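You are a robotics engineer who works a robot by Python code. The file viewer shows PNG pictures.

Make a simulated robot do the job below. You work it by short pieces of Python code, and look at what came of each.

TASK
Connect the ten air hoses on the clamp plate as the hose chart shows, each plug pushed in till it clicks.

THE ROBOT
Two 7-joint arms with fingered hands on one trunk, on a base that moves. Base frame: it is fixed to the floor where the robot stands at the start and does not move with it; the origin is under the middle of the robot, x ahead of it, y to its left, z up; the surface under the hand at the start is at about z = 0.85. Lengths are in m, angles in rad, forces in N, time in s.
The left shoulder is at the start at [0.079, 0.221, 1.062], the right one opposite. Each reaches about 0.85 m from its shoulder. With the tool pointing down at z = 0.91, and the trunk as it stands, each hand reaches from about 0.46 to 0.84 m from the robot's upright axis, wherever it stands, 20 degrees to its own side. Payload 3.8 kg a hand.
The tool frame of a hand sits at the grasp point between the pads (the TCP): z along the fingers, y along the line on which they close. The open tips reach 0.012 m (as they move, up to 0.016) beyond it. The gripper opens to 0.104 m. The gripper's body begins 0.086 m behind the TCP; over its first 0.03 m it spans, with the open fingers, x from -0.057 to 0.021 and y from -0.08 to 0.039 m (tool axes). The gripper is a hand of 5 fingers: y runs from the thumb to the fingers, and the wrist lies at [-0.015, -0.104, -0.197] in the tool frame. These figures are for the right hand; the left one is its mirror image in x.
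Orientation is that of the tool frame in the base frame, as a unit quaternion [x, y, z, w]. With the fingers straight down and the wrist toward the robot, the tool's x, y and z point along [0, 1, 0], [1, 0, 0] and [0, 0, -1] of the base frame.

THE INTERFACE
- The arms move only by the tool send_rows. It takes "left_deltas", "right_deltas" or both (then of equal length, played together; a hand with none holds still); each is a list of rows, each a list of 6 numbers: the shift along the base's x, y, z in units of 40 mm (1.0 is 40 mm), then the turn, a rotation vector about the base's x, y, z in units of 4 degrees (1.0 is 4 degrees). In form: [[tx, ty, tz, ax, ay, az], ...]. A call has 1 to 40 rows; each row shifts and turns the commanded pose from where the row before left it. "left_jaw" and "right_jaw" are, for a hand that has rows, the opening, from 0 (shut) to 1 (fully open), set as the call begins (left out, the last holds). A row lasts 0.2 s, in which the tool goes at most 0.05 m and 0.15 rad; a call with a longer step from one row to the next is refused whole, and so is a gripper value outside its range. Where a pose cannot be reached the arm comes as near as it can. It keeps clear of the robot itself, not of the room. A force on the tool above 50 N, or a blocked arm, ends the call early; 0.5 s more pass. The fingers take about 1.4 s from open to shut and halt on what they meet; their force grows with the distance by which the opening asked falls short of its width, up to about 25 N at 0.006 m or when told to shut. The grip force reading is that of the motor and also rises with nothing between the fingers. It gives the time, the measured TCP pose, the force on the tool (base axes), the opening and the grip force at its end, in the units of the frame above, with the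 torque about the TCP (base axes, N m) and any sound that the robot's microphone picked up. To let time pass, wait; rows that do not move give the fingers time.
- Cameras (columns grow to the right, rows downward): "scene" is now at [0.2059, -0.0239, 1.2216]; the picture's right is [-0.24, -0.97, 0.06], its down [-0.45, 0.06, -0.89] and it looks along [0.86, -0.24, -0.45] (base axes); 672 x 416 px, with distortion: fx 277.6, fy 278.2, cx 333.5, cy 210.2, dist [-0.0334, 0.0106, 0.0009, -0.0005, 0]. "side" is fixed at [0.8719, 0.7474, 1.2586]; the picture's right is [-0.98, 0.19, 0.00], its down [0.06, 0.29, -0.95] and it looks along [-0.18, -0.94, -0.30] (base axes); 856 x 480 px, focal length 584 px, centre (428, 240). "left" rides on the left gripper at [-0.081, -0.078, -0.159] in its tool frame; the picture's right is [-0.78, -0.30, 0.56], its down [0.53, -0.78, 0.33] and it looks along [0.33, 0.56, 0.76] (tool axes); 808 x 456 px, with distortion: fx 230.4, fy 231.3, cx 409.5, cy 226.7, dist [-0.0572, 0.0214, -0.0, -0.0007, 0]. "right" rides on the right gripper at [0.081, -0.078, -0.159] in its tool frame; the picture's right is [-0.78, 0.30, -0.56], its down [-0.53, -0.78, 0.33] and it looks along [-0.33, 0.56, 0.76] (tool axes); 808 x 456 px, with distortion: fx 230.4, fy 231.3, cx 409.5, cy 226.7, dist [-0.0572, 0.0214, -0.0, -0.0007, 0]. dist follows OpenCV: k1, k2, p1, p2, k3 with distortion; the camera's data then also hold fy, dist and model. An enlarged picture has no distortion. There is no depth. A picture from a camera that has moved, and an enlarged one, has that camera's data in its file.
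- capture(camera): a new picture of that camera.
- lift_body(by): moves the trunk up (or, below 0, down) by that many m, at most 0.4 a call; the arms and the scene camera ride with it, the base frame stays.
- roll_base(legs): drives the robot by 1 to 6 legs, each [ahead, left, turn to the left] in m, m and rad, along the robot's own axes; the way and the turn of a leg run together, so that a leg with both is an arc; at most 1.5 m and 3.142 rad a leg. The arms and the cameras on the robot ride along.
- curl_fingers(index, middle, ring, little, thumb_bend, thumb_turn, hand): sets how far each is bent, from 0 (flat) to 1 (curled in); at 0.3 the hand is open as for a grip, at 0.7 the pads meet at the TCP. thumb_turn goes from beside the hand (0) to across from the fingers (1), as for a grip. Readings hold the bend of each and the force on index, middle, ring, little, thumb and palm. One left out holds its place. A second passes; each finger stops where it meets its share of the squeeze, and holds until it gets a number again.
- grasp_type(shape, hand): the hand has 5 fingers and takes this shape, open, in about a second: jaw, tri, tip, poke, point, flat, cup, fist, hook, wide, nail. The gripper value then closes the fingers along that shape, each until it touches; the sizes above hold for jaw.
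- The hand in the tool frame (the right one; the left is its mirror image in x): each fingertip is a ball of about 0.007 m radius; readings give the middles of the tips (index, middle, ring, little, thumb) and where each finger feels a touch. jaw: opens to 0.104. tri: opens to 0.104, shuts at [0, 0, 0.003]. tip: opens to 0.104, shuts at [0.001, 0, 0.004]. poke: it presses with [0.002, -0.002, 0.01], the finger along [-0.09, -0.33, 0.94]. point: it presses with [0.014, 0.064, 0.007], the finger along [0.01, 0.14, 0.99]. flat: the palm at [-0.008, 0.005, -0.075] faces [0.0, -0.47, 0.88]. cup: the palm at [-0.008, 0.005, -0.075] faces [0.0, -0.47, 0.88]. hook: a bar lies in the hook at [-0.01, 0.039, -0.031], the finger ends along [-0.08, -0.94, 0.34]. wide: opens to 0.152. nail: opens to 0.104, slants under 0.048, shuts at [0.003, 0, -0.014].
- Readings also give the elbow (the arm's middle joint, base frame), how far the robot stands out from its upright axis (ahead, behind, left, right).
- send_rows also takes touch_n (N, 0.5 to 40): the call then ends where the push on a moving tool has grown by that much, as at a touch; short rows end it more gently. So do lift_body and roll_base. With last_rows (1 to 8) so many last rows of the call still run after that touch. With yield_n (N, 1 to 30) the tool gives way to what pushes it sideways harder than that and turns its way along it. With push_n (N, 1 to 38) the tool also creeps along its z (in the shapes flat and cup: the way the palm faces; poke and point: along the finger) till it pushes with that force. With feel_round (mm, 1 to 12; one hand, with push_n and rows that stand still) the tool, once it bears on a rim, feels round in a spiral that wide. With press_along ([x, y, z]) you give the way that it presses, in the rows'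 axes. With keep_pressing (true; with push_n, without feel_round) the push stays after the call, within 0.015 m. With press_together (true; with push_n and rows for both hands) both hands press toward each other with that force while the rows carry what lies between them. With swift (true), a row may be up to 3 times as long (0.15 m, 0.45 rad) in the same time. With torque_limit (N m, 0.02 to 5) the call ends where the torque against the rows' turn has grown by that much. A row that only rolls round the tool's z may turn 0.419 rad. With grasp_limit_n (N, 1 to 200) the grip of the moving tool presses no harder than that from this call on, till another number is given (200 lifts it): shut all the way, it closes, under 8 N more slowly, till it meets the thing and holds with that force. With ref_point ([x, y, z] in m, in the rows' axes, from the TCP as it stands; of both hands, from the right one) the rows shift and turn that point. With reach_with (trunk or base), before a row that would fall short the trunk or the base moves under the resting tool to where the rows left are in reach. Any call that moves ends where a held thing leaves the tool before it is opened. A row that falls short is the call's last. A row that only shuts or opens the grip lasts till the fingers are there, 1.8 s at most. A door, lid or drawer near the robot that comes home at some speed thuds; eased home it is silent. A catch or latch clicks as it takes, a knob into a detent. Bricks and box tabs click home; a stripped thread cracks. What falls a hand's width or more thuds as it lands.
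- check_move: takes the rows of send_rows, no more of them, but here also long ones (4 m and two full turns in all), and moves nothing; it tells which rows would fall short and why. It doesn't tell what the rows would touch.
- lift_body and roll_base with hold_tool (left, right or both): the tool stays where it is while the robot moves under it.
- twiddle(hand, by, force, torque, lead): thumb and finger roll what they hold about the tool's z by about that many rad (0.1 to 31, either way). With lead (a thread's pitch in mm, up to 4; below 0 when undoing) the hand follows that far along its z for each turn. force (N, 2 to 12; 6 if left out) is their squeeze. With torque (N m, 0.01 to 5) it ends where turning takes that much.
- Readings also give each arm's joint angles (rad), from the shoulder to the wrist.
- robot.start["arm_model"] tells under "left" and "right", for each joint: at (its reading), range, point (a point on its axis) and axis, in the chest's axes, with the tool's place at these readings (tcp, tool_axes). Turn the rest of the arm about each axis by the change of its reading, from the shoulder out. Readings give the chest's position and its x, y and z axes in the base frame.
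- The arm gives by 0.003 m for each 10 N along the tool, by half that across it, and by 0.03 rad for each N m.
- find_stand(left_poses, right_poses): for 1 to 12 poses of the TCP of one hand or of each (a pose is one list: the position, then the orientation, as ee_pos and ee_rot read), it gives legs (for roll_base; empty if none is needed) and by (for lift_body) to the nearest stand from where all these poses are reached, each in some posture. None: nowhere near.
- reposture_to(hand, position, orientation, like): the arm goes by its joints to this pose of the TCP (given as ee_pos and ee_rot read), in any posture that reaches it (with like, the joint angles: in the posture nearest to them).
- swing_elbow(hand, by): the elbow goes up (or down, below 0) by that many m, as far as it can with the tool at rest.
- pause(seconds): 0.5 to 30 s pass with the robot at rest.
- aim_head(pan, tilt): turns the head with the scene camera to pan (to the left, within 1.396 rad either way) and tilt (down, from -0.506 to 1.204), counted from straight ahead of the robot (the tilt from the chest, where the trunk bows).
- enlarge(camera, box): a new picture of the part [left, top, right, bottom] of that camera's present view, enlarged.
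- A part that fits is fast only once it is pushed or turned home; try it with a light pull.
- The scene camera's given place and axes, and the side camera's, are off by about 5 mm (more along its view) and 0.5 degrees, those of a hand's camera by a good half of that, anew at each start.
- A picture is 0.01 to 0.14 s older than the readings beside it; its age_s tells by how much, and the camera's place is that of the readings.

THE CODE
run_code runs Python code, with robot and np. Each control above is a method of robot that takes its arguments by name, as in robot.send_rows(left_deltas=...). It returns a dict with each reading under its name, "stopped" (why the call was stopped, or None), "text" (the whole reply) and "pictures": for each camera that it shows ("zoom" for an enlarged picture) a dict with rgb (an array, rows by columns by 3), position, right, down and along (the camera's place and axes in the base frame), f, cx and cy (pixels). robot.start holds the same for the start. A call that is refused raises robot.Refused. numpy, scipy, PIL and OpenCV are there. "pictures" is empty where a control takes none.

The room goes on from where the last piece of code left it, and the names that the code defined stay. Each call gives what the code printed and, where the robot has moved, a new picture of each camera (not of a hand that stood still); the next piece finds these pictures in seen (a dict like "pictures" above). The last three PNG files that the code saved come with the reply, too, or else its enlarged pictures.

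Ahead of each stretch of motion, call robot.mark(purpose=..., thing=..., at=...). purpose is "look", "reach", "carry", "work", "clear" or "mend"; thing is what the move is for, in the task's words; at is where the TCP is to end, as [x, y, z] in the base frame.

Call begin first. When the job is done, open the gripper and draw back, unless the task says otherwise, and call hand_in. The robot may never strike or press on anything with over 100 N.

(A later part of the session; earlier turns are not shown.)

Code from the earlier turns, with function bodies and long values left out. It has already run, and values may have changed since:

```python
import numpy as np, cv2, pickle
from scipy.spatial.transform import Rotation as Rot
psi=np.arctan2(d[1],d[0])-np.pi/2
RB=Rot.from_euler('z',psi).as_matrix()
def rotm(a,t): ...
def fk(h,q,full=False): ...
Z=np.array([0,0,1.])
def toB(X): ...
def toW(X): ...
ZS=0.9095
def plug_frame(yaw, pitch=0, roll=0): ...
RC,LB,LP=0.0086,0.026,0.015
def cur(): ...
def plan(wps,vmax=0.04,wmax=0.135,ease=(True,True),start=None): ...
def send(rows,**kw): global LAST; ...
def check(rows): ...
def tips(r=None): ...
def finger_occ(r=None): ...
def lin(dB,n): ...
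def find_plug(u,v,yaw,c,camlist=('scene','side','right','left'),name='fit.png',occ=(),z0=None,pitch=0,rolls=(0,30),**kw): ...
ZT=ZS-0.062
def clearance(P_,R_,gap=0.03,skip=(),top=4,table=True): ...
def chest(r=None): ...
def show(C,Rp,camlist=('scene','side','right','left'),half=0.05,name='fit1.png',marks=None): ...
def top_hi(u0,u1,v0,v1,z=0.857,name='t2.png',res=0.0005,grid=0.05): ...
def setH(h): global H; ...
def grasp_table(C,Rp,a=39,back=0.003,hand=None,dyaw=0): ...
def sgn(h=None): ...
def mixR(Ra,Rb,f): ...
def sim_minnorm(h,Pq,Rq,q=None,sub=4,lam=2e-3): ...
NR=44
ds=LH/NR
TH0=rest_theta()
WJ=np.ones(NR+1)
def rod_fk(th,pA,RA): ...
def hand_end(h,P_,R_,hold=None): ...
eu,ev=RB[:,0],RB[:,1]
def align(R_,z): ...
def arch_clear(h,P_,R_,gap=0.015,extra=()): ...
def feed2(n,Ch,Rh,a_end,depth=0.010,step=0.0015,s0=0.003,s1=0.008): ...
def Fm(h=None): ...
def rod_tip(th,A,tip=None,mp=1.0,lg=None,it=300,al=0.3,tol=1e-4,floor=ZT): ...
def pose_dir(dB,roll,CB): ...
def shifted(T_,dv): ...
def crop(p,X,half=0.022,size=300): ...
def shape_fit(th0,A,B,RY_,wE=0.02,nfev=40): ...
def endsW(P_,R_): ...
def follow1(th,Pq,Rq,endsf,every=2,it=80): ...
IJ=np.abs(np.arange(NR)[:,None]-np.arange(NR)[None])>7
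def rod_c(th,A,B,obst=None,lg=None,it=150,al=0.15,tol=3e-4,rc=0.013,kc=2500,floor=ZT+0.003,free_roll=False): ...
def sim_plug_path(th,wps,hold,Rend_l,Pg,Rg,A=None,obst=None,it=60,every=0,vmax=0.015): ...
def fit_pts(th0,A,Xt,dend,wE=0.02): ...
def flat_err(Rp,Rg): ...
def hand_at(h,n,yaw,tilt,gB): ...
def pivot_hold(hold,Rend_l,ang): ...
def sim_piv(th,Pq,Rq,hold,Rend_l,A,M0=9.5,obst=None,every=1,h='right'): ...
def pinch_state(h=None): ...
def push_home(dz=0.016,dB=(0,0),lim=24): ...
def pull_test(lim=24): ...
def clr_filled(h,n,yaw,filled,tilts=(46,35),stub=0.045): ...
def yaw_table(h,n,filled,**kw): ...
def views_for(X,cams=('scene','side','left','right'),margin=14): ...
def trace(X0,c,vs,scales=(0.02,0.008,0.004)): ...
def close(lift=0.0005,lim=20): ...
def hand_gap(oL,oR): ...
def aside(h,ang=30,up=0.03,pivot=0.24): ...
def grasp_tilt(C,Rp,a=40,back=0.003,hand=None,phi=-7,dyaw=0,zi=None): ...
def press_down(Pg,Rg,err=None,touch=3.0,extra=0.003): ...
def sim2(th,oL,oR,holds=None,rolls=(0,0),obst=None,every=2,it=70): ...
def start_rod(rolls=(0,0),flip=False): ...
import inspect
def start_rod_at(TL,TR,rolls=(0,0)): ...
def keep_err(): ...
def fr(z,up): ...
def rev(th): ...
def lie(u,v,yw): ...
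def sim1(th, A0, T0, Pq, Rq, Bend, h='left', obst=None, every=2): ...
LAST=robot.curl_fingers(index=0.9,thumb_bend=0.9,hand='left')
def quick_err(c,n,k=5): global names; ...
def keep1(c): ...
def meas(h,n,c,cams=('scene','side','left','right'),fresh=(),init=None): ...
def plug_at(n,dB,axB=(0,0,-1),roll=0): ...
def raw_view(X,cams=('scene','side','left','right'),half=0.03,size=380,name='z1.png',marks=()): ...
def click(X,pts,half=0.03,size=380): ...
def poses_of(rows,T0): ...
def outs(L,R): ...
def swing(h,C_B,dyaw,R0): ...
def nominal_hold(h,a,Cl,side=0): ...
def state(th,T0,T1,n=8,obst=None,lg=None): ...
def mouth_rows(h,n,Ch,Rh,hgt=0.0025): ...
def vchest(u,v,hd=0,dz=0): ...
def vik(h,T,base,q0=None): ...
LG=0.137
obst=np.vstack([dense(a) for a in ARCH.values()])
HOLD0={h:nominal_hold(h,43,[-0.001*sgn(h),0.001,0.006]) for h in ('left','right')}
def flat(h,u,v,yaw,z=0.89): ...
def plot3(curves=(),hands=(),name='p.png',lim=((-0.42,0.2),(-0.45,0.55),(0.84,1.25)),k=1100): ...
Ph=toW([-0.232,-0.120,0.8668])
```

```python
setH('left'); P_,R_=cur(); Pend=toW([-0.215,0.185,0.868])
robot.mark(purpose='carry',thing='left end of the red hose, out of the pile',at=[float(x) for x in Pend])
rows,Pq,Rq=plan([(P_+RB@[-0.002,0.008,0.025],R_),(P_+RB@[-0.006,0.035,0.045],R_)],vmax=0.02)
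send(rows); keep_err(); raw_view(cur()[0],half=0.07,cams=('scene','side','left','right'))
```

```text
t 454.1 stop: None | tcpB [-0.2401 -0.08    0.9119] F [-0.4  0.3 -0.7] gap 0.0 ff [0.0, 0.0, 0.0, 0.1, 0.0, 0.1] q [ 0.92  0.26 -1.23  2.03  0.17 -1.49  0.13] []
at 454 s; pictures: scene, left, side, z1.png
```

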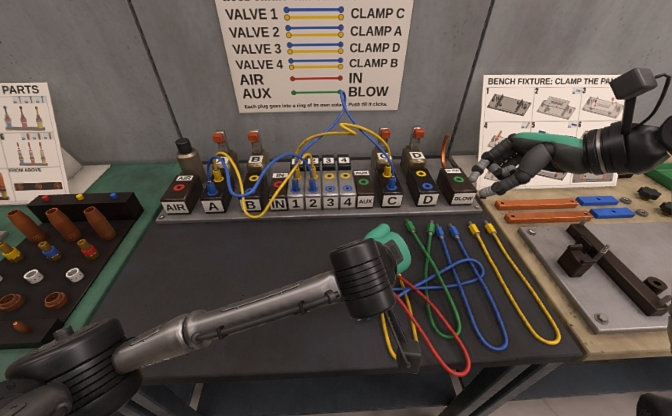

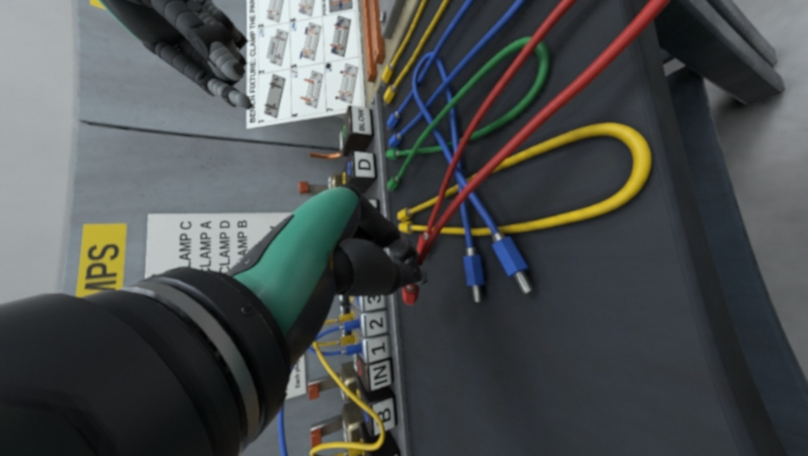

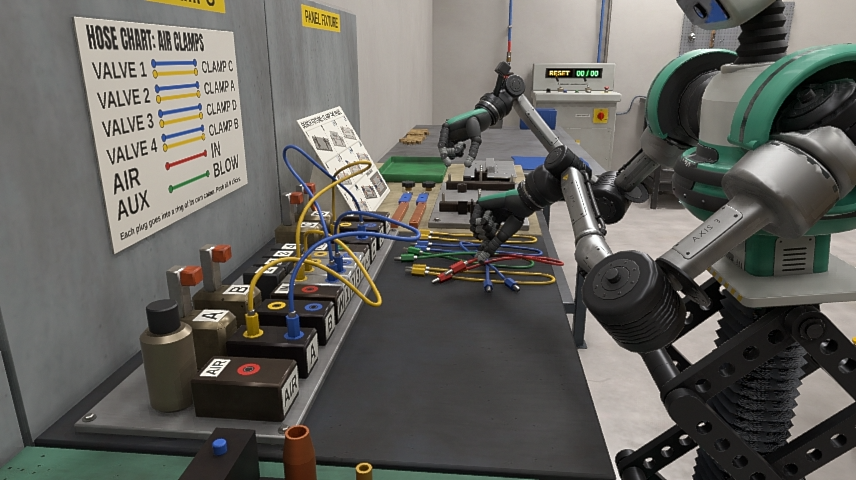

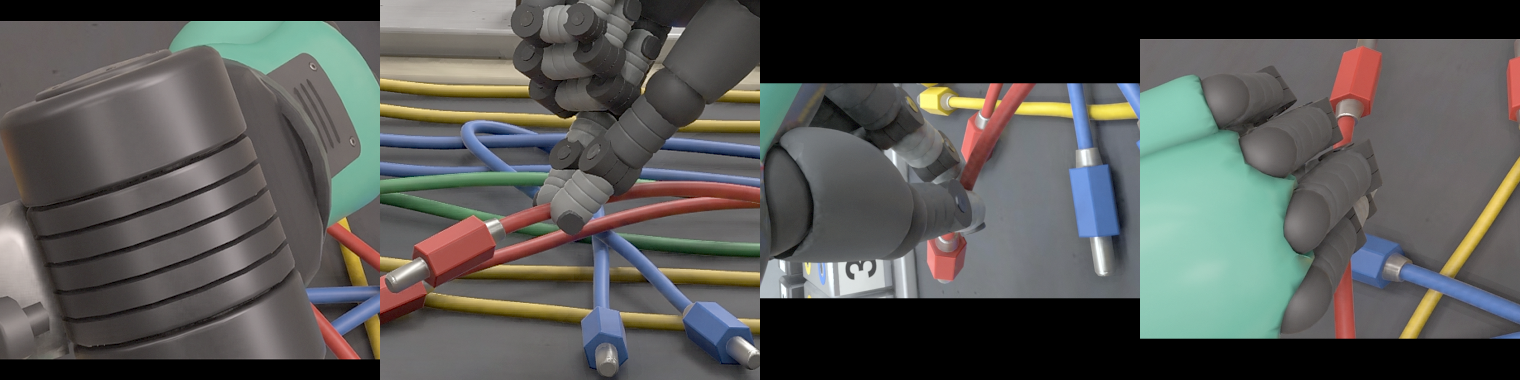

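```python
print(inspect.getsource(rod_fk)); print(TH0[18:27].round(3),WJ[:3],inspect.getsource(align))
def ground(b):
    g=np.full(len(b),ZT); g[(b[:,0]<-0.395)]=0.3; g[(b[:,0]>-0.038)]=ZT+0.012; g[(b[:,0]>-0.026)&(b[:,0]<0.14)]=ZS; return g
def fric_step(th,A,prev,mu=0.7,mp=1.0,lg=None,it=25,obst=None,sgnU=1,Bpos=None):
    """A clamped; other plug free on the bench with friction. prev: contact points of the last step"""
    lg=lg or LG; th=th.copy(); K=(np.array([1,1,0.8])[None]*WJ[:,None]/ds).ravel(); w=ds/lg**3; Wp=mp*w*NR; T0=(TH0*sgnU).ravel()
    wt=np.r_[np.full(NR,w),Wp*0.45,Wp*0.45,Wp*0.1]; rad=np.r_[np.full(NR,0.003),0.0075,0.0075,0.004]; seg=np.r_[np.arange(NR),NR,NR,NR]
    mask=(np.arange(NR+1)[None,:]<=seg[:,None]).astype(float); kn=wt/0.0004; N=None
    for k in range(it):
        X,Rs=rod_fk(th,*A); d=Rs[-1][:,2]; Pt=np.vstack([(X[1:]+X[:-1])/2,X[-1]+d*0.002,X[-1]+d*0.024,X[-1]+d*0.040])
        if prev is None: prev=Pt.copy()
        Rm=Rs@Rot.from_rotvec(-th/2).as_matrix(); ax=Rm.transpose(0,2,1)
        J=(np.cross(ax[None],(Pt[:,None]-X[None])[:,:,None,:])*mask[:,:,None,None]).reshape(len(Pt),-1,3)
        b=toB(Pt); g=ground(b); pen=g+rad-Pt[:,2]; wall=(pen>0.006)&(b[:,0]>-0.04)
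        Nn=np.where(wall,0,np.maximum(pen,0)*kn); N=Nn if N is None else 0.6*N+0.4*Nn
        F=np.zeros_like(Pt); F[:,2]=Nn-wt; Kd=np.zeros((len(Pt),3,3)); Kd[:,2,2]=np.where((pen>-0.0005)&~wall,kn,0)
        if wall.any():
            u0=np.where(Pt[:,2]<ZT+0.012,-0.038,-0.026); F+=(-(b[:,0]-u0)*kn*0.3*wall)[:,None]*eu; Kd+=(kn*0.3*wall)[:,None,None]*np.outer(eu,eu)
        dx=(Pt-prev)[:,:2]; kf=mu*np.minimum(N,6*wt)/np.maximum(np.linalg.norm(dx,axis=1),0.0001); F[:,:2]-=kf[:,None]*dx; Kd[:,0,0]+=kf; Kd[:,1,1]+=kf
        D=Pt[:NR,None]-Pt[None,:NR]; dd=np.linalg.norm(D,axis=2)+1e-9; c=np.maximum(0.011-dd,0)*IJ; F[:NR]+=((c*4000/dd)[...,None]*D).sum(1); Kd[:NR]+=((c>0).sum(1)*4000)[:,None,None]*np.eye(3)
        if obst is not None:
            D=Pt[:,None]-obst[None]; dd=np.linalg.norm(D,axis=2)+1e-9; c=np.maximum(0.009-dd,0); F+=((c*4000/dd)[...,None]*D).sum(1); Kd+=np.einsum('ij,ijk,ijl->ikl',(c>0)*4000/dd**2,D,D)
        g_=K*(th.ravel()-T0)-np.einsum('pjk,pk->j',J,F); JK=np.einsum('pjk,pkl->pjl',J,Kd+np.eye(3)*wt[:,None,None]/0.15)
        Hs=np.diag(K)+np.tensordot(JK,J,axes=([0,2],[0,2])); st=-np.linalg.solve(Hs,g_); mv=np.abs(np.einsum('pjk,j->pk',J,st)).max()
        th+=(st*min(1,0.01/(mv+1e-9))).reshape(-1,3)
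        if mv<3e-5 and k>4: break
    X,Rs=rod_fk(th,*A); d=Rs[-1][:,2]; Pt=np.vstack([(X[1:]+X[:-1])/2,X[-1]+d*0.002,X[-1]+d*0.024,X[-1]+d*0.040])
    return th,Pt,X,d,Rs[0]@(K*(th.ravel()-T0))[:3]
def lay_flat(C,yaw,side,z=None):
    # clamp frame at a plug lying at C with pin heading yaw; side=+1: left plug of the U
    d=RB@np.array([np.cos(np.radians(yaw)),np.sin(np.radians(yaw)),0]); return (toW(C)-d*LB/2,fr(-d,Z*side))
def drag(th,prev,As,n=None,**kw):
    for A0,A1 in zip(As[:-1],As[1:]):
        m=n or int(max(np.linalg.norm(A1[0]-A0[0])/0.006,Rot.from_matrix(A1[1]@A0[1].T).magnitude()/0.04))+1
        for f in np.linspace(0,1,m+1)[1:]:
            th,prev,X,d,mA=fric_step(th,(A0[0]+(A1[0]-A0[0])*f,mixR(A0[1],A1[1],f)),prev,**kw)
    return th,prev,X,d,mA
def say(X,d): b=d@RB; print('   U',toB(X[NR//2]).round(3),'free plug',toB(X[-1]+d*LB/2).round(3),'heading %.0f pitch %.0f'%(np.degrees(np.arctan2(b[1],b[0])),np.degrees(np.arcsin(b[2]))))
import time; t0=time.time()
for mu,mp in ((0.7,1.0),(0.4,0.5)):
    A0=lay_flat([-0.09,0.348,ZT+0.0075],0,-1); th,prev,X,d,m=fric_step(TH0,A0,None,mu=0.0,mp=mp,it=60); say(X,d)
    As=[A0,lay_flat([-0.095,0.335,0.878],-3,-1),lay_flat([-0.135,0.215,0.89],-30,-1),lay_flat([-0.195,0.105,0.89],-52,-1)]
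    th,prev,X,d,m=drag(th,prev,As,mu=mu,mp=mp); say(X,d); print(time.time()-t0)
```

```text
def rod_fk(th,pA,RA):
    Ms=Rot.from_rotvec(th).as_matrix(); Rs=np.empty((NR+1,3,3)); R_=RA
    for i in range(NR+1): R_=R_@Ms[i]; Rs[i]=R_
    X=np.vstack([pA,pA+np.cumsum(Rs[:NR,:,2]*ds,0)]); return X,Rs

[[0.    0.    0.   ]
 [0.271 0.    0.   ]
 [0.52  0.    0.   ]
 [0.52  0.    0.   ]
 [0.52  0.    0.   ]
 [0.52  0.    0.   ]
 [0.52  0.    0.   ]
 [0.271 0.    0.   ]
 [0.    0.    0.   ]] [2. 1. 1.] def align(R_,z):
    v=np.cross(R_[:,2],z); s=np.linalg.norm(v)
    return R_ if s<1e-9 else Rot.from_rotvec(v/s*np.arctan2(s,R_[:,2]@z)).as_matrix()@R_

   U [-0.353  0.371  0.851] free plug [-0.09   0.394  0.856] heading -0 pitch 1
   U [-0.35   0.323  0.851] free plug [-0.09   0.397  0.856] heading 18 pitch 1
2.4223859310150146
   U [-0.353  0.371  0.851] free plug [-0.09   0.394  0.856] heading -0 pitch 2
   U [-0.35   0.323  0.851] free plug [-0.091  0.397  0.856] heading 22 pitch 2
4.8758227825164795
at 454 s; pictures: none, as the robot has not moved
```

```python
def reverse(th,A):
    X,Rs=rod_fk(th,*A); return th[::-1]*[1,-1,1],(X[-1],Rs[-1]@np.diag([-1.,1,-1]))
def settle(th,A,**kw):
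    prev=None
    for k in range(3): th,prev,X,d,m=fric_step(th,A,prev,**kw)
    return th,prev,X,d
A0=lay_flat([-0.204,-0.070,ZT+0.0075],32,1); thr,prevr,X,d,m=fric_step(TH0,A0,None,mu=0.0,it=60); say(X,d)
Anow=lay_flat([-0.20,-0.058,0.90],30,1); thr,prevr,X,d,m=drag(thr,prevr,[A0,Anow]); say(X,d)
paths={'P1':[([-0.21,0.08,0.90],40),([-0.18,0.22,0.875],48),([-0.18,0.225,0.857],48)],
 'P2':[([-0.27,0.08,0.90],55),([-0.24,0.20,0.885],60),([-0.21,0.25,0.857],60)],
 'P3':[([-0.27,0.08,0.90],55),([-0.24,0.22,0.885],65),([-0.17,0.31,0.857],62)],
 'P4':[([-0.27,0.08,0.90],55),([-0.25,0.22,0.885],70),([-0.19,0.36,0.857],70)]}
res={}; cs=[]
for k,p in paths.items():
    As=[Anow]+[lay_flat(c,y,1) for c,y in p]; th,prev,X,d,m=drag(thr,prevr,As); print(k); say(X,d); res[k]=(th,As[-1],X); cs.append((X,'rogm'[len(cs)]))
plot3(cs,lim=((-0.48,0.1),(-0.3,0.45),(0.84,0.95)))
```

```text
U [-0.415 -0.229  0.85 ] free plug [-0.179 -0.109  0.856] heading 32 pitch 1
   U [-0.416 -0.207  0.847] free plug [-0.179 -0.109  0.856] heading 34 pitch 1
P1
   U [-0.386  0.051  0.851] free plug [-0.178 -0.121  0.856] heading -42 pitch 1
P2
   U [-0.389  0.05   0.851] free plug [-0.178 -0.119  0.856] heading -41 pitch 1
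P3
   U [-0.338  0.1    0.851] free plug [-0.181 -0.12   0.856] heading -61 pitch 1
P4
   U [-0.31   0.118  0.851] free plug [-0.182 -0.119  0.856] heading -71 pitch 1
at 454 s; pictures: p.png
```

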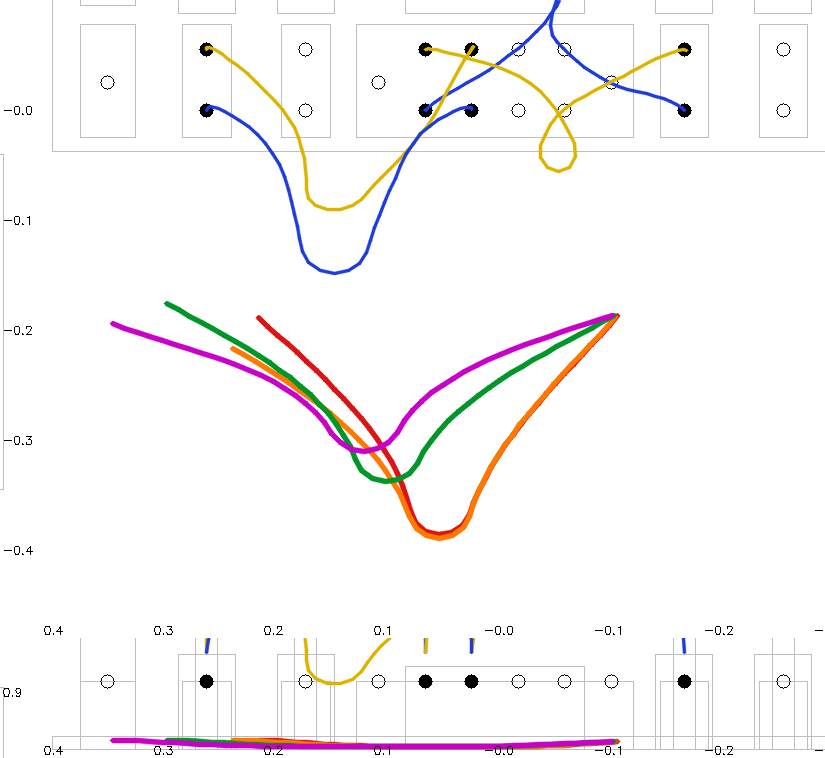

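```python
def clampA(h,T,side,hold=None):
    C,d,up=hand_end(h,*T,hold or HOLD0[h]); return (C-d*LB/2,fr(-d,up*side))
def hand_for(h,C,d,a=43):
    b=d@RB; return grasp_table(C,plug_frame(psi+np.arctan2(b[1],b[0]),0,0),a=a,hand=h)
def follow(th,A,h,T0,Pq,Rq,verbose=True,**kw):
    pl=T0[1].T@(A[0]-T0[0]); Rl=T0[1].T@A[1]; prev=None; Ao=A; ms=[]
    for P_,R_ in zip(Pq,Rq):
        An=(P_+R_@pl,R_@Rl); th,prev,X,d,m=drag(th,prev,[Ao,An],**kw); Ao=An; ms.append((m@R_).round(0))
    if verbose: print('   my',[int(m[1]) for m in ms],'end m',ms[-1]); say(X,d)
    return th,Ao,X,d
paths['P5']=[([-0.20,0.08,0.90],40),([-0.16,0.25,0.875],48),([-0.155,0.265,0.857],48)]
As=[Anow]+[lay_flat(c,y,1) for c,y in paths['P5']]; th,prev,X,d,m=drag(thr,prevr,As); res['P5']=(th,As[-1],X); say(X,d)
cs=[]
for k in ('P1','P5','P2'):
    th,A,X=res[k]; th2,A2=reverse(th,A); d=-A2[1][:,2]; T0=hand_for('left',A2[0]+d*LB/2,d); setH('left')
    w=[(T0[0]+Z*0.03,T0[1]),flat('left',-0.13,-0.05,30,0.95),hand_at('left','IN',20,20,[-0.10,-0.04,0.13]),hand_at('left','IN',-15,43,[0,0.005,0.10]),hand_at('left','IN',-15,43,[0,0,0.04])]
    rows,Pq,Rq=plan(w,start=T0); print(k,len(rows)); th3,A3,X3,d3=follow(th2,A2,'left',T0,Pq,Rq,obst=obst); cs.append((X3,'rog'[len(cs)]))
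plot3(cs,hands=[('left',w[-1])],lim=((-0.48,0.15),(-0.3,0.45),(0.84,1.15)))
```

```text
U [-0.355  0.084  0.851] free plug [-0.179 -0.121  0.856] heading -53 pitch 1
P1 29
   my [4, 5, 5, 6, 6, 7, 8, 8, 9, 10, 10, 12, 13, 15, 16, 18, 21, 22, 22, 22, 21, 19, 17, 15, 12, 8, 7, 6, 7] end m [-16.   7.  16.]
   U [-0.118 -0.033  0.916] free plug [-0.171  0.221  0.856] heading 112 pitch -3
P5 31
   my [4, 5, 5, 6, 6, 7, 7, 8, 8, 9, 10, 10, 11, 12, 13, 15, 16, 18, 20, 21, 20, 19, 18, 15, 13, 10, 7, 3, 2, 3, 3] end m [-16.   3.  17.]
   U [-0.143  0.     0.916] free plug [-0.149  0.258  0.856] heading 103 pitch -3
P2 29
   my [4, 5, 5, 6, 6, 7, 8, 8, 9, 10, 10, 12, 13, 15, 16, 18, 20, 21, 21, 20, 19, 17, 14, 11, 8, 4, 2, 3, 3] end m [-16.   3.  17.]
   U [-0.14  -0.004  0.915] free plug [-0.201  0.246  0.856] heading 117 pitch -3
at 454 s; pictures: p.png
```

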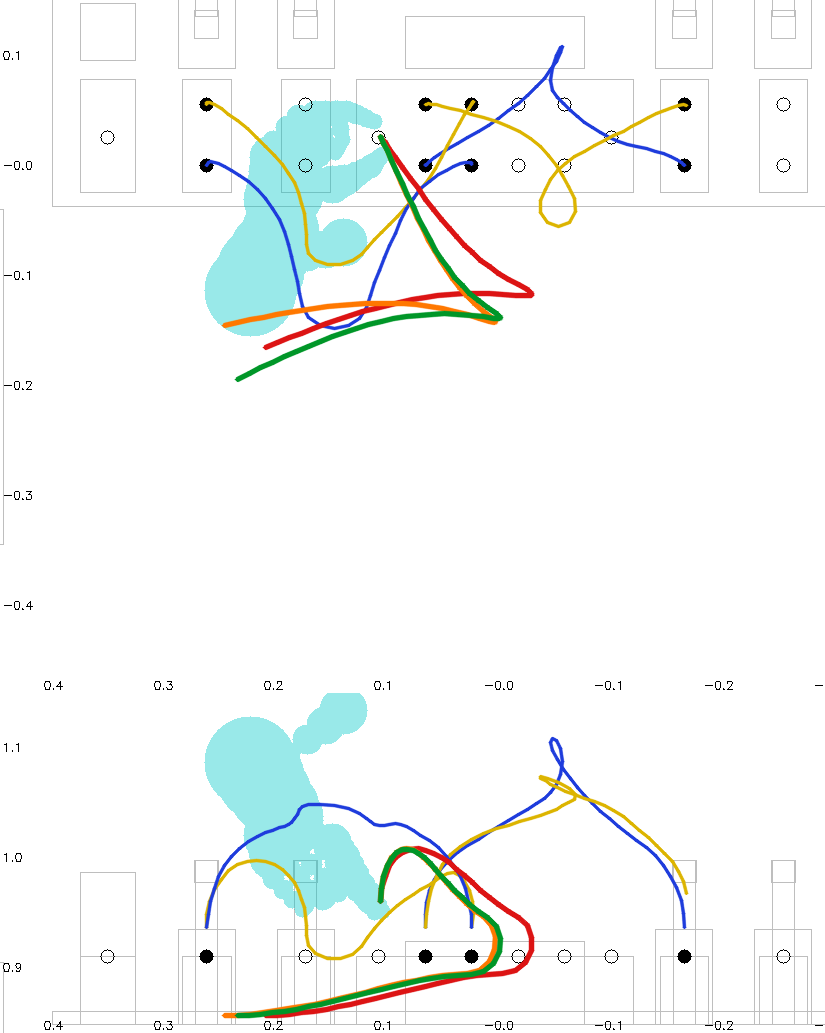

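```python
def plugpose(h,CB,head,pitch,roll,hold=None):
    """hand pose that has the plug centre at CB, pin heading/pitch(down), rolled (+: hand body swings to its own side)"""
    Cl,Rl=hold or HOLD0[h]; s=sgn(h); y=psi+np.radians(head); f=np.array([np.cos(y),np.sin(y),0]); l=np.cross(Z,f)
    d=rotm(l,np.radians(pitch))@f; e2=rotm(d,s*np.radians(roll))@(s*l)
    e3=Rl[:,2]; y2=np.array([0,1.,0])-e3*e3[1]; y2/=np.linalg.norm(y2)
    R_=np.c_[np.cross(e2,d),e2,d]@np.c_[np.cross(y2,e3),y2,e3].T
    return toW(CB)-R_@Cl,R_
print(Rot.from_matrix(plugpose('left',[0,0,1],25,90,80)[1]@hand_at('left','IN',-15,43,[0,0,0])[1].T).magnitude(),Rot.from_matrix(plugpose('right',[0,0,1],-25,90,80)[1]@hand_at('right','IN',-15,43,[0,0,0])[1].T).magnitude())
cs=[]
for k in ('P5',):
    th,A,X=res[k]; th2,A2=reverse(th,A); d=-A2[1][:,2]; T0=hand_for('left',A2[0]+d*LB/2,d); setH('left')
    for w in ([plugpose('left',[-0.18,-0.115,0.89],-48,0,8),plugpose('left',[-0.16,-0.06,0.99],-15,5,55),plugpose('left',[-0.09,0.03,1.09],10,45,85),plugpose('left',[0.02,0.11,1.085],15,90,90),hand_at('left','IN',-15,43,[0,0,0.04])],
              [plugpose('left',[-0.18,-0.115,0.89],-48,0,8),plugpose('left',[-0.17,-0.06,0.98],-20,-10,50),plugpose('left',[-0.12,0.02,1.08],5,20,88),plugpose('left',[0.02,0.11,1.085],15,85,90),hand_at('left','IN',-15,43,[0,0,0.04])]):
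        rows,Pq,Rq=plan(w,start=T0); print(k,len(rows),min(clearance(a,b,0.015,top=1)[0] for a,b in zip(Pq[2:],Rq[2:]))); th3,A3,X3,d3=follow(th2,A2,'left',T0,Pq,Rq,obst=obst); cs.append((X3,'rog'[len(cs)]))
        q0=vik('left',T0,(-0.679,0))[0]; Q=sim_minnorm('left',Pq,Rq,q=q0); print(Q[::5].round(2))
plot3(cs,hands=[('left',w[1]),('left',w[2]),('left',w[3])],lim=((-0.48,0.15),(-0.3,0.45),(0.84,1.3)))
```

```text
5.73279373258673e-17 2.1110061624678582e-16
P5 29 (0.0244, 'plug1b', 'thT')
   my [3, 4, 4, 4, 4, 3, 3, 2, 2, 1, 1, 1, 1, 0, -1, -2, -3, -4, -4, -3, -3, -2, -2, -3, -2, 0, 2, 2, 3] end m [-16.   3.  17.]
   U [-0.144  0.002  0.916] free plug [-0.147  0.26   0.856] heading 102 pitch -3
[[ 0.96  0.31 -1.03  1.38  1.71 -1.06 -2.1 ]
 [ 0.74  0.43 -0.8   1.61  1.92 -0.81 -1.85]
 [ 0.55  0.55 -0.68  1.86  1.99 -0.35 -1.46]
 [ 1.34  0.93 -1.43  2.06  2.68  0.49 -1.12]
 [ 2.22  0.78 -2.23  1.86  2.86  0.48 -0.67]
 [ 2.27  0.41 -2.57  1.34  2.78 -0.13  0.56]]
P5 29 (0.0244, 'plug1b', 'thT')
   my [3, 4, 4, 3, 3, 2, 1, 0, 0, 0, -1, -1, -1, -2, -3, -4, -4, -3, -3, -2, -2, -1, -1, -2, -2, 0, 2, 2, 3] end m [-16.   3.  17.]
   U [-0.145  0.003  0.916] free plug [-0.148  0.261  0.856] heading 102 pitch -3
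[[ 0.96  0.31 -1.03  1.38  1.71 -1.06 -2.1 ]
 [ 0.66  0.42 -0.73  1.61  2.01 -0.84 -2.07]
 [ 0.37  0.41 -0.49  1.85  2.24 -0.48 -1.94]
 [ 0.43  0.55 -0.57  2.05  2.42  0.21 -1.56]
 [ 1.56  0.93 -1.5   1.87  2.86  0.56 -1.19]
 [ 2.29  0.4  -2.57  1.37  2.82 -0.08  0.52]]
at 454 s; pictures: p.png
```

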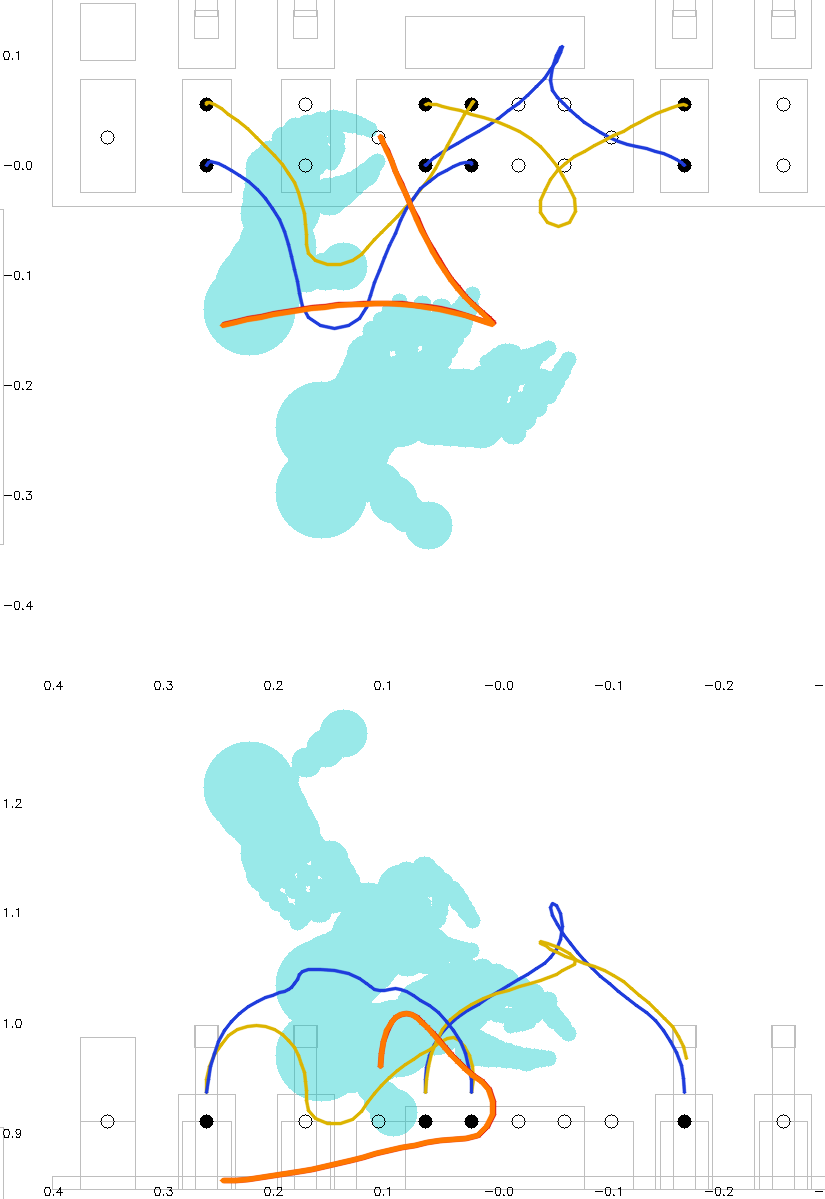

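```python
def mkpath(p):
    return [plugpose('left',[-0.18,-0.115,0.89],-42,0,0),plugpose('left',[p[0],p[1],p[2]],p[3],p[4],p[5]),plugpose('left',[p[6],p[7],p[8]],p[9],p[10],p[11]),hand_at('left','IN',-15,43,[-0.005,0,0.16]),hand_at('left','IN',-15,43,[0,0,0.04])]
q0=vik('left',T0,(-0.679,0))[0]
cands=[[-0.17,-0.08,0.97,5,5,20,-0.12,0.0,1.08,35,35,55],[-0.17,-0.08,0.97,10,10,15,-0.12,-0.01,1.08,40,45,50],[-0.17,-0.08,0.98,15,10,25,-0.12,-0.01,1.09,45,40,60],[-0.17,-0.08,0.98,0,15,20,-0.11,-0.0,1.09,30,50,60]]
for p in cands:
    w=mkpath(p); rows,Pq,Rq=plan(w,start=T0); Q=sim_minnorm('left',Pq,Rq,q=q0)
    print(len(rows),'max q6 %.2f'%Q[:,5].max(),'end',Q[-1].round(2),min(arch_clear('left',a,b) for a,b in zip(Pq[:-4],Rq[:-4])))
    th3,A3,X3,d3=follow(th2,A2,'left',T0,Pq,Rq,obst=obst)
```

```text
29 max q6 -0.70 end [ 0.84 -0.08  0.09  1.29  0.34 -1.18  0.46] (0.033, 'Ab', 'thT')
   my [3, 4, 5, 5, 6, 6, 6, 7, 7, 7, 7, 7, 8, 8, 11, 9, 8, 7, 7, 8, 8, 8, 7, 6, 4, 6, 8, 9, 9] end m [-15.   9.  15.]
   U [-0.11  -0.042  0.916] free plug [-0.166  0.212  0.856] heading 112 pitch -3
29 max q6 -0.76 end [ 0.83  0.02 -0.04  1.29  0.44 -1.14  0.55] (0.037, 'Ab', 'thT')
   my [3, 4, 5, 6, 6, 7, 7, 8, 9, 9, 9, 9, 10, 10, 15, 14, 13, 12, 11, 12, 12, 13, 13, 12, 11, 12, 13, 14, 15] end m [-11.  15.  10.]
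   U [-0.06  -0.076  0.92 ] free plug [-0.174  0.159  0.856] heading 124 pitch -5
30 max q6 -0.69 end [ 0.85 -0.19  0.22  1.29  0.24 -1.21  0.36] (0.042, 'Ab', 'thT')
   my [3, 4, 5, 5, 5, 6, 6, 6, 6, 6, 6, 6, 6, 7, 8, 8, 7, 6, 4, 5, 5, 6, 7, 7, 7, 6, 8, 9, 11, 10] end m [-15.  10.  14.]
   U [-0.099 -0.052  0.917] free plug [-0.169  0.198  0.856] heading 115 pitch -3
29 max q6 -0.77 end [ 0.85  0.14 -0.18  1.29  0.55 -1.09  0.66] (0.042, 'Ab', 'thT')
   my [3, 4, 5, 6, 7, 7, 8, 9, 9, 9, 9, 9, 9, 8, 8, 7, 5, 3, 2, 2, 3, 3, 4, 3, 1, 3, 5, 6, 6] end m [-16.   6.  16.]
   U [-0.126 -0.025  0.916] free plug [-0.159  0.232  0.856] heading 108 pitch -3
at 454 s; pictures: none, as the robot has not moved
```

```python
setH('left'); P_,R_=cur(); Rz=lambda a:rotm(Z,np.radians(a))@R_
w=[(toW([-0.235,0.05,0.912]),Rz(10)),(toW([-0.20,0.20,0.892]),Rz(19)),(toW([-0.182,0.238,0.867]),Rz(21))]
rows,Pq,Rq=plan(w,vmax=0.03); c=check(rows); print(sim_minnorm('left',Pq,Rq)[[4,8,-1]].round(2),min(arch_clear('left',a,b) for a,b in zip(Pq,Rq)))
if 'every row' in c['text']:
    send(rows); top_hi(-0.42,-0.03,-0.3,0.4,name='t2.png',res=0.0007,z=0.858)
```

```text
13 rows: every row is in reach
left fingertips at the last pose, as now bent (base frame): [[0.737, 0.057, 0.862], [0.709, 0.047, 0.92], [0.716, 0.055, 0.935], [0.721, 0.059, 0.946], [0.731, 0.068, 0.863]]
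[[ 0.83  0.6  -1.11  2.27  0.2  -1.5   0.19]
 [ 0.73  0.95 -0.96  2.31  0.31 -1.29  0.21]
 [ 0.66  1.1  -0.91  2.18  0.33 -1.08  0.24]] (0.062, 'Ab', 'palmT')
t 457.9 stop: None | tcpB [-0.1825  0.2375  0.8682] F [-0.7 -0.9  0.9] gap 0.0 ff [0.0, 0.0, 0.1, 0.0, 0.0, 0.0] q [ 0.66  1.11 -0.91  2.18  0.34 -1.07  0.23] []
at 458 s; pictures: scene, left, side, t2.png
```

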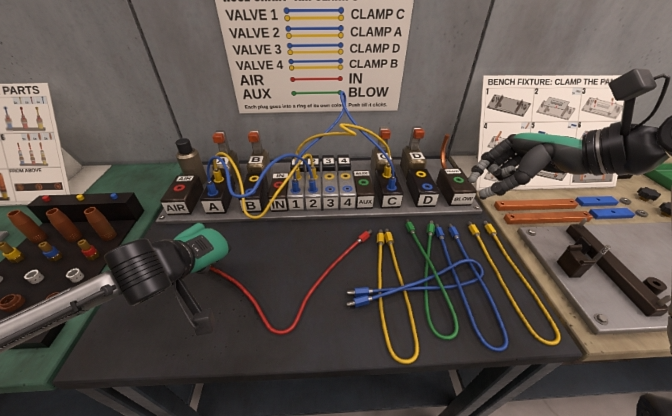

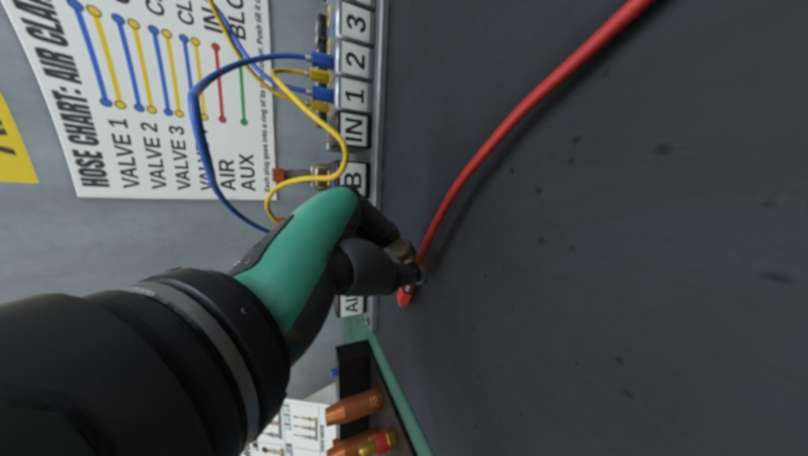

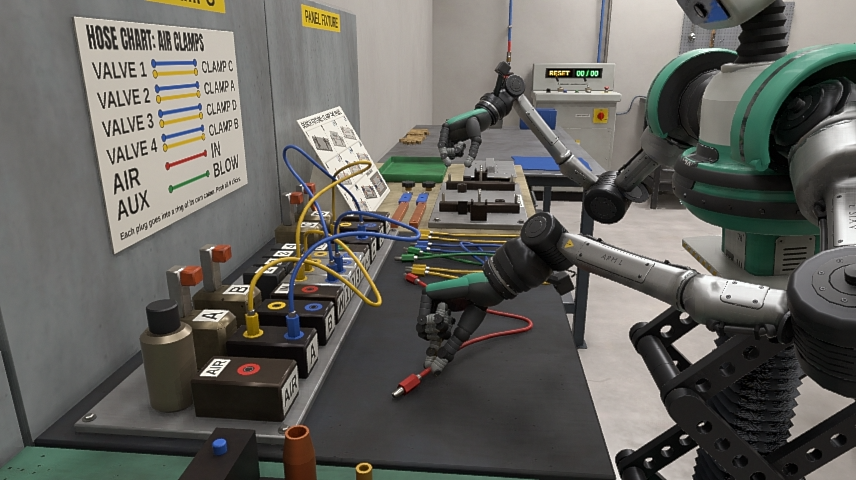

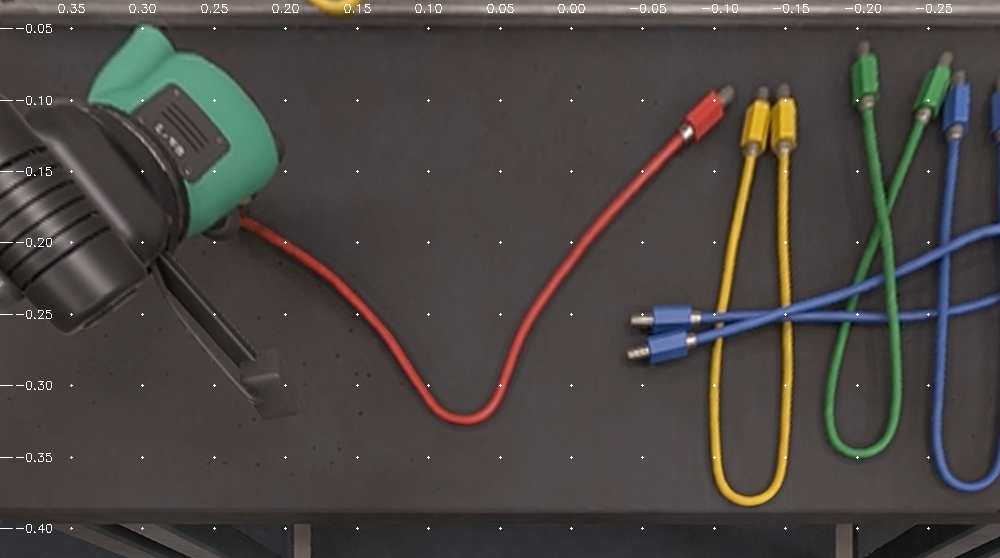

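```python
keep1('right'); keep1('left')
CrR,RrR=find_plug(-0.11,-0.093,-46,'r',name='b.png',camlist=('scene','side','right'))
setH('left'); P_,R_=cur()
for dy in (0,8):
    Pg,Rg=grasp_table(CrR,RrR,a=41,back=0.003,hand='left',dyaw=dy); print(dy,clearance(Pg,Rg,0.023,top=4),arch_clear('left',Pg,Rg))
Pg,Rg=grasp_table(CrR,RrR,a=41,back=0.003,hand='left',dyaw=3)
w=[(P_+RB@[-0.004,-0.004,0.028],R_),(toW([-0.185,0.06,0.915]),flat('left',0,0,0)[1]),(Pg+RB@[-0.012,0.008,0.035],Rg),(Pg+Z*0.013,Rg)]
rows,Pq,Rq=plan(w,vmax=0.04); rows=[[0]*6]*2+rows; check(rows); Q=sim_minnorm('left',Pq,Rq); print(Q[::4].round(2),Q[-1].round(2))
print([arch_clear('left',a,b)[:3] for a,b in zip(Pq,Rq)][::2])
c_,C_=chest(); pts=fk('left',Q[-1],True)[2]; print('elbow, wrist',toB(c_+pts[[3,5]]@C_.T).round(3))
plot3(hands=[('left',(Pg,Rg))],lim=((-0.42,0.15),(-0.3,0.45),(0.84,1.15)))
```

```text
plug [-0.1119 -0.0921  0.8559] yaw -46.7 pitch -0.4 roll 1.7 [71, 60, 78] [-0.4 -0.2  0.1 -0.3  0.2  0.3] 0.44
0 [(0.0009, 'table', 'idxT'), (0.0106, 'table', 'th1'), (0.0541, 'plate', 'thT'), (0.0671, 'valves', 'thT')] (0.002, 'Ab', 'wristE')
8 [(0.0009, 'table', 'idxT'), (0.0106, 'table', 'th1'), (0.0564, 'plate', 'thT'), (0.0694, 'valves', 'thT')] (0.015, 'Ab', 'wristE')
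19 rows: every row is in reach
left fingertips at the last pose, as now bent (base frame): [[0.701, -0.276, 0.868], [0.687, -0.235, 0.916], [0.691, -0.239, 0.934], [0.694, -0.242, 0.946], [0.713, -0.27, 0.868]]
[[ 0.69  1.11 -0.9   2.21  0.38 -1.1   0.23]
 [ 0.75  1.12 -0.95  2.26  0.5  -0.87 -0.11]
 [ 0.91  0.94 -1.12  2.16  0.72 -0.71 -0.59]
 [ 1.16  0.65 -1.31  1.74  1.52 -0.6  -1.5 ]
 [ 1.15  0.36 -1.23  1.24  1.91 -0.87 -2.18]] [ 1.15  0.36 -1.23  1.24  1.91 -0.87 -2.18]
[(0.07, 'Ab', 'palmT'), (0.059, 'Ab', 'palmT'), (0.051, 'Ab', 'litE'), (0.065, 'Ab', 'lit2'), (0.086, 'Ab', 'palmE'), (0.077, 'Ab', 'wrist0'), (0.038, 'Ab', 'wristE'), (-0.004, 'Ab', 'wristE'), (-0.002, 'Ab', 'wristE')]
elbow, wrist [[-0.391  0.3    1.04 ]
 [-0.144  0.083  1.014]]
at 458 s; pictures: scene, side, b.png, p.png
```

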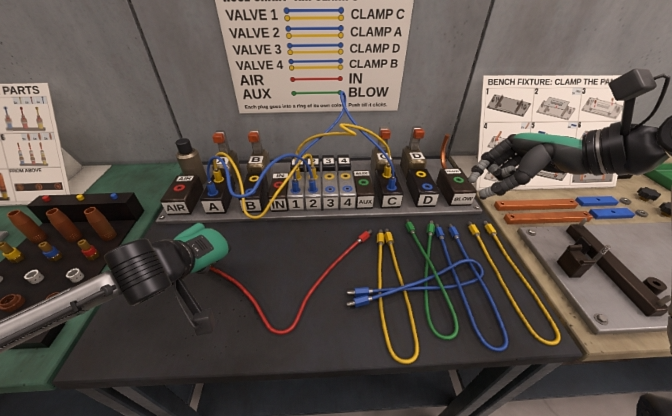

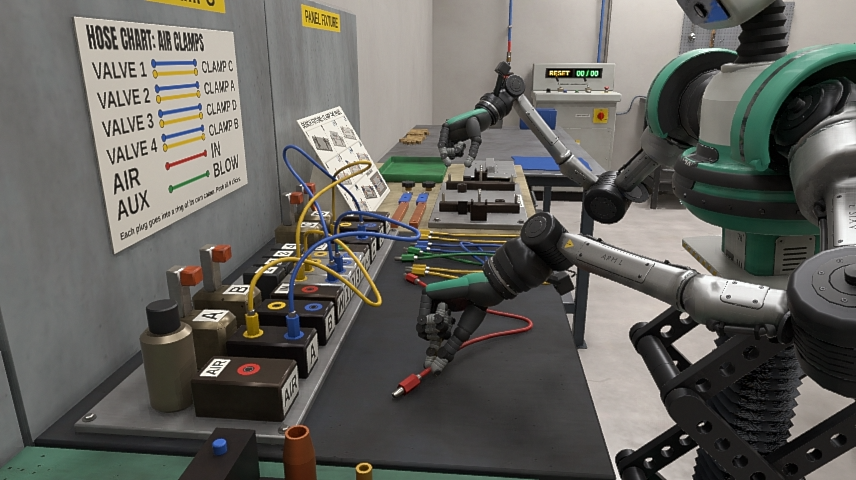

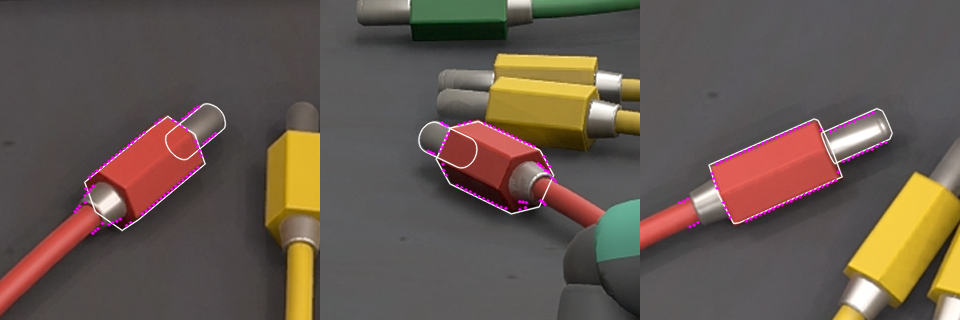

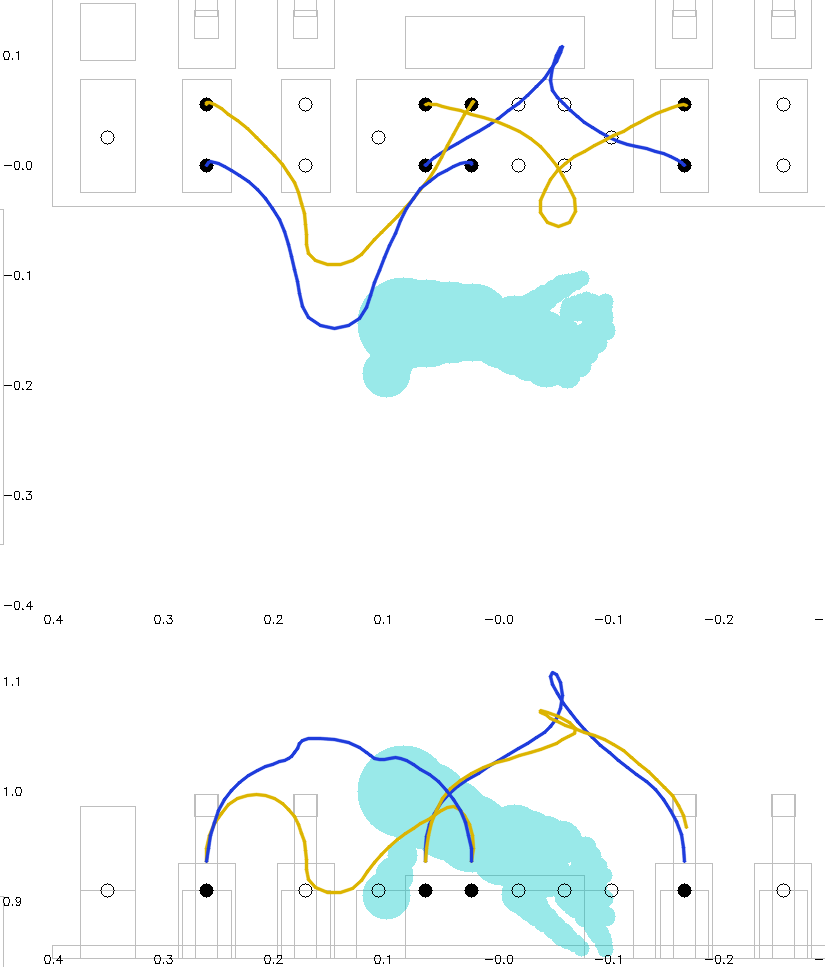

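```python
robot.mark(purpose='reach',thing='red plug for IN',at=[float(x) for x in Pg])
send(rows,jaw=0.22); err=cur()[0]-(Pg+Z*0.013); print('err',err@RB,toB(tips()))
keep1('right'); keep1('left')
CrR,RrR=find_plug(*toB(CrR)[:2],-46,'r',name='b.png',camlist=('scene','side','right'),occ=finger_occ(),rolls=(0,))
show(CrR,RrR,camlist=('scene','side','right','left'),half=0.04)
```

```text
t 462.8 stop: None | tcpB [-0.1152 -0.0894  0.8721] F [ 0.6 -0.   0.4] gap 0.0235 ff [0.0, 0.1, 0.0, 0.0, 0.1, 0.1] q [ 1.13  0.35 -1.19  1.25  1.88 -0.88 -2.17] []
err [ 0.0006 -0.0011 -0.0009] [[-0.1261 -0.1058  0.87  ]
 [-0.0992 -0.0766  0.8699]]
plug [-0.1122 -0.0915  0.856 ] yaw -47.5 pitch -0.9 roll 3.0 [2, 27, 52] [ 0.   0.  -0.2 -0.1 -0.1  0.2] 0.46
at 463 s; pictures: scene, left, side, b.png, fit1.png
```

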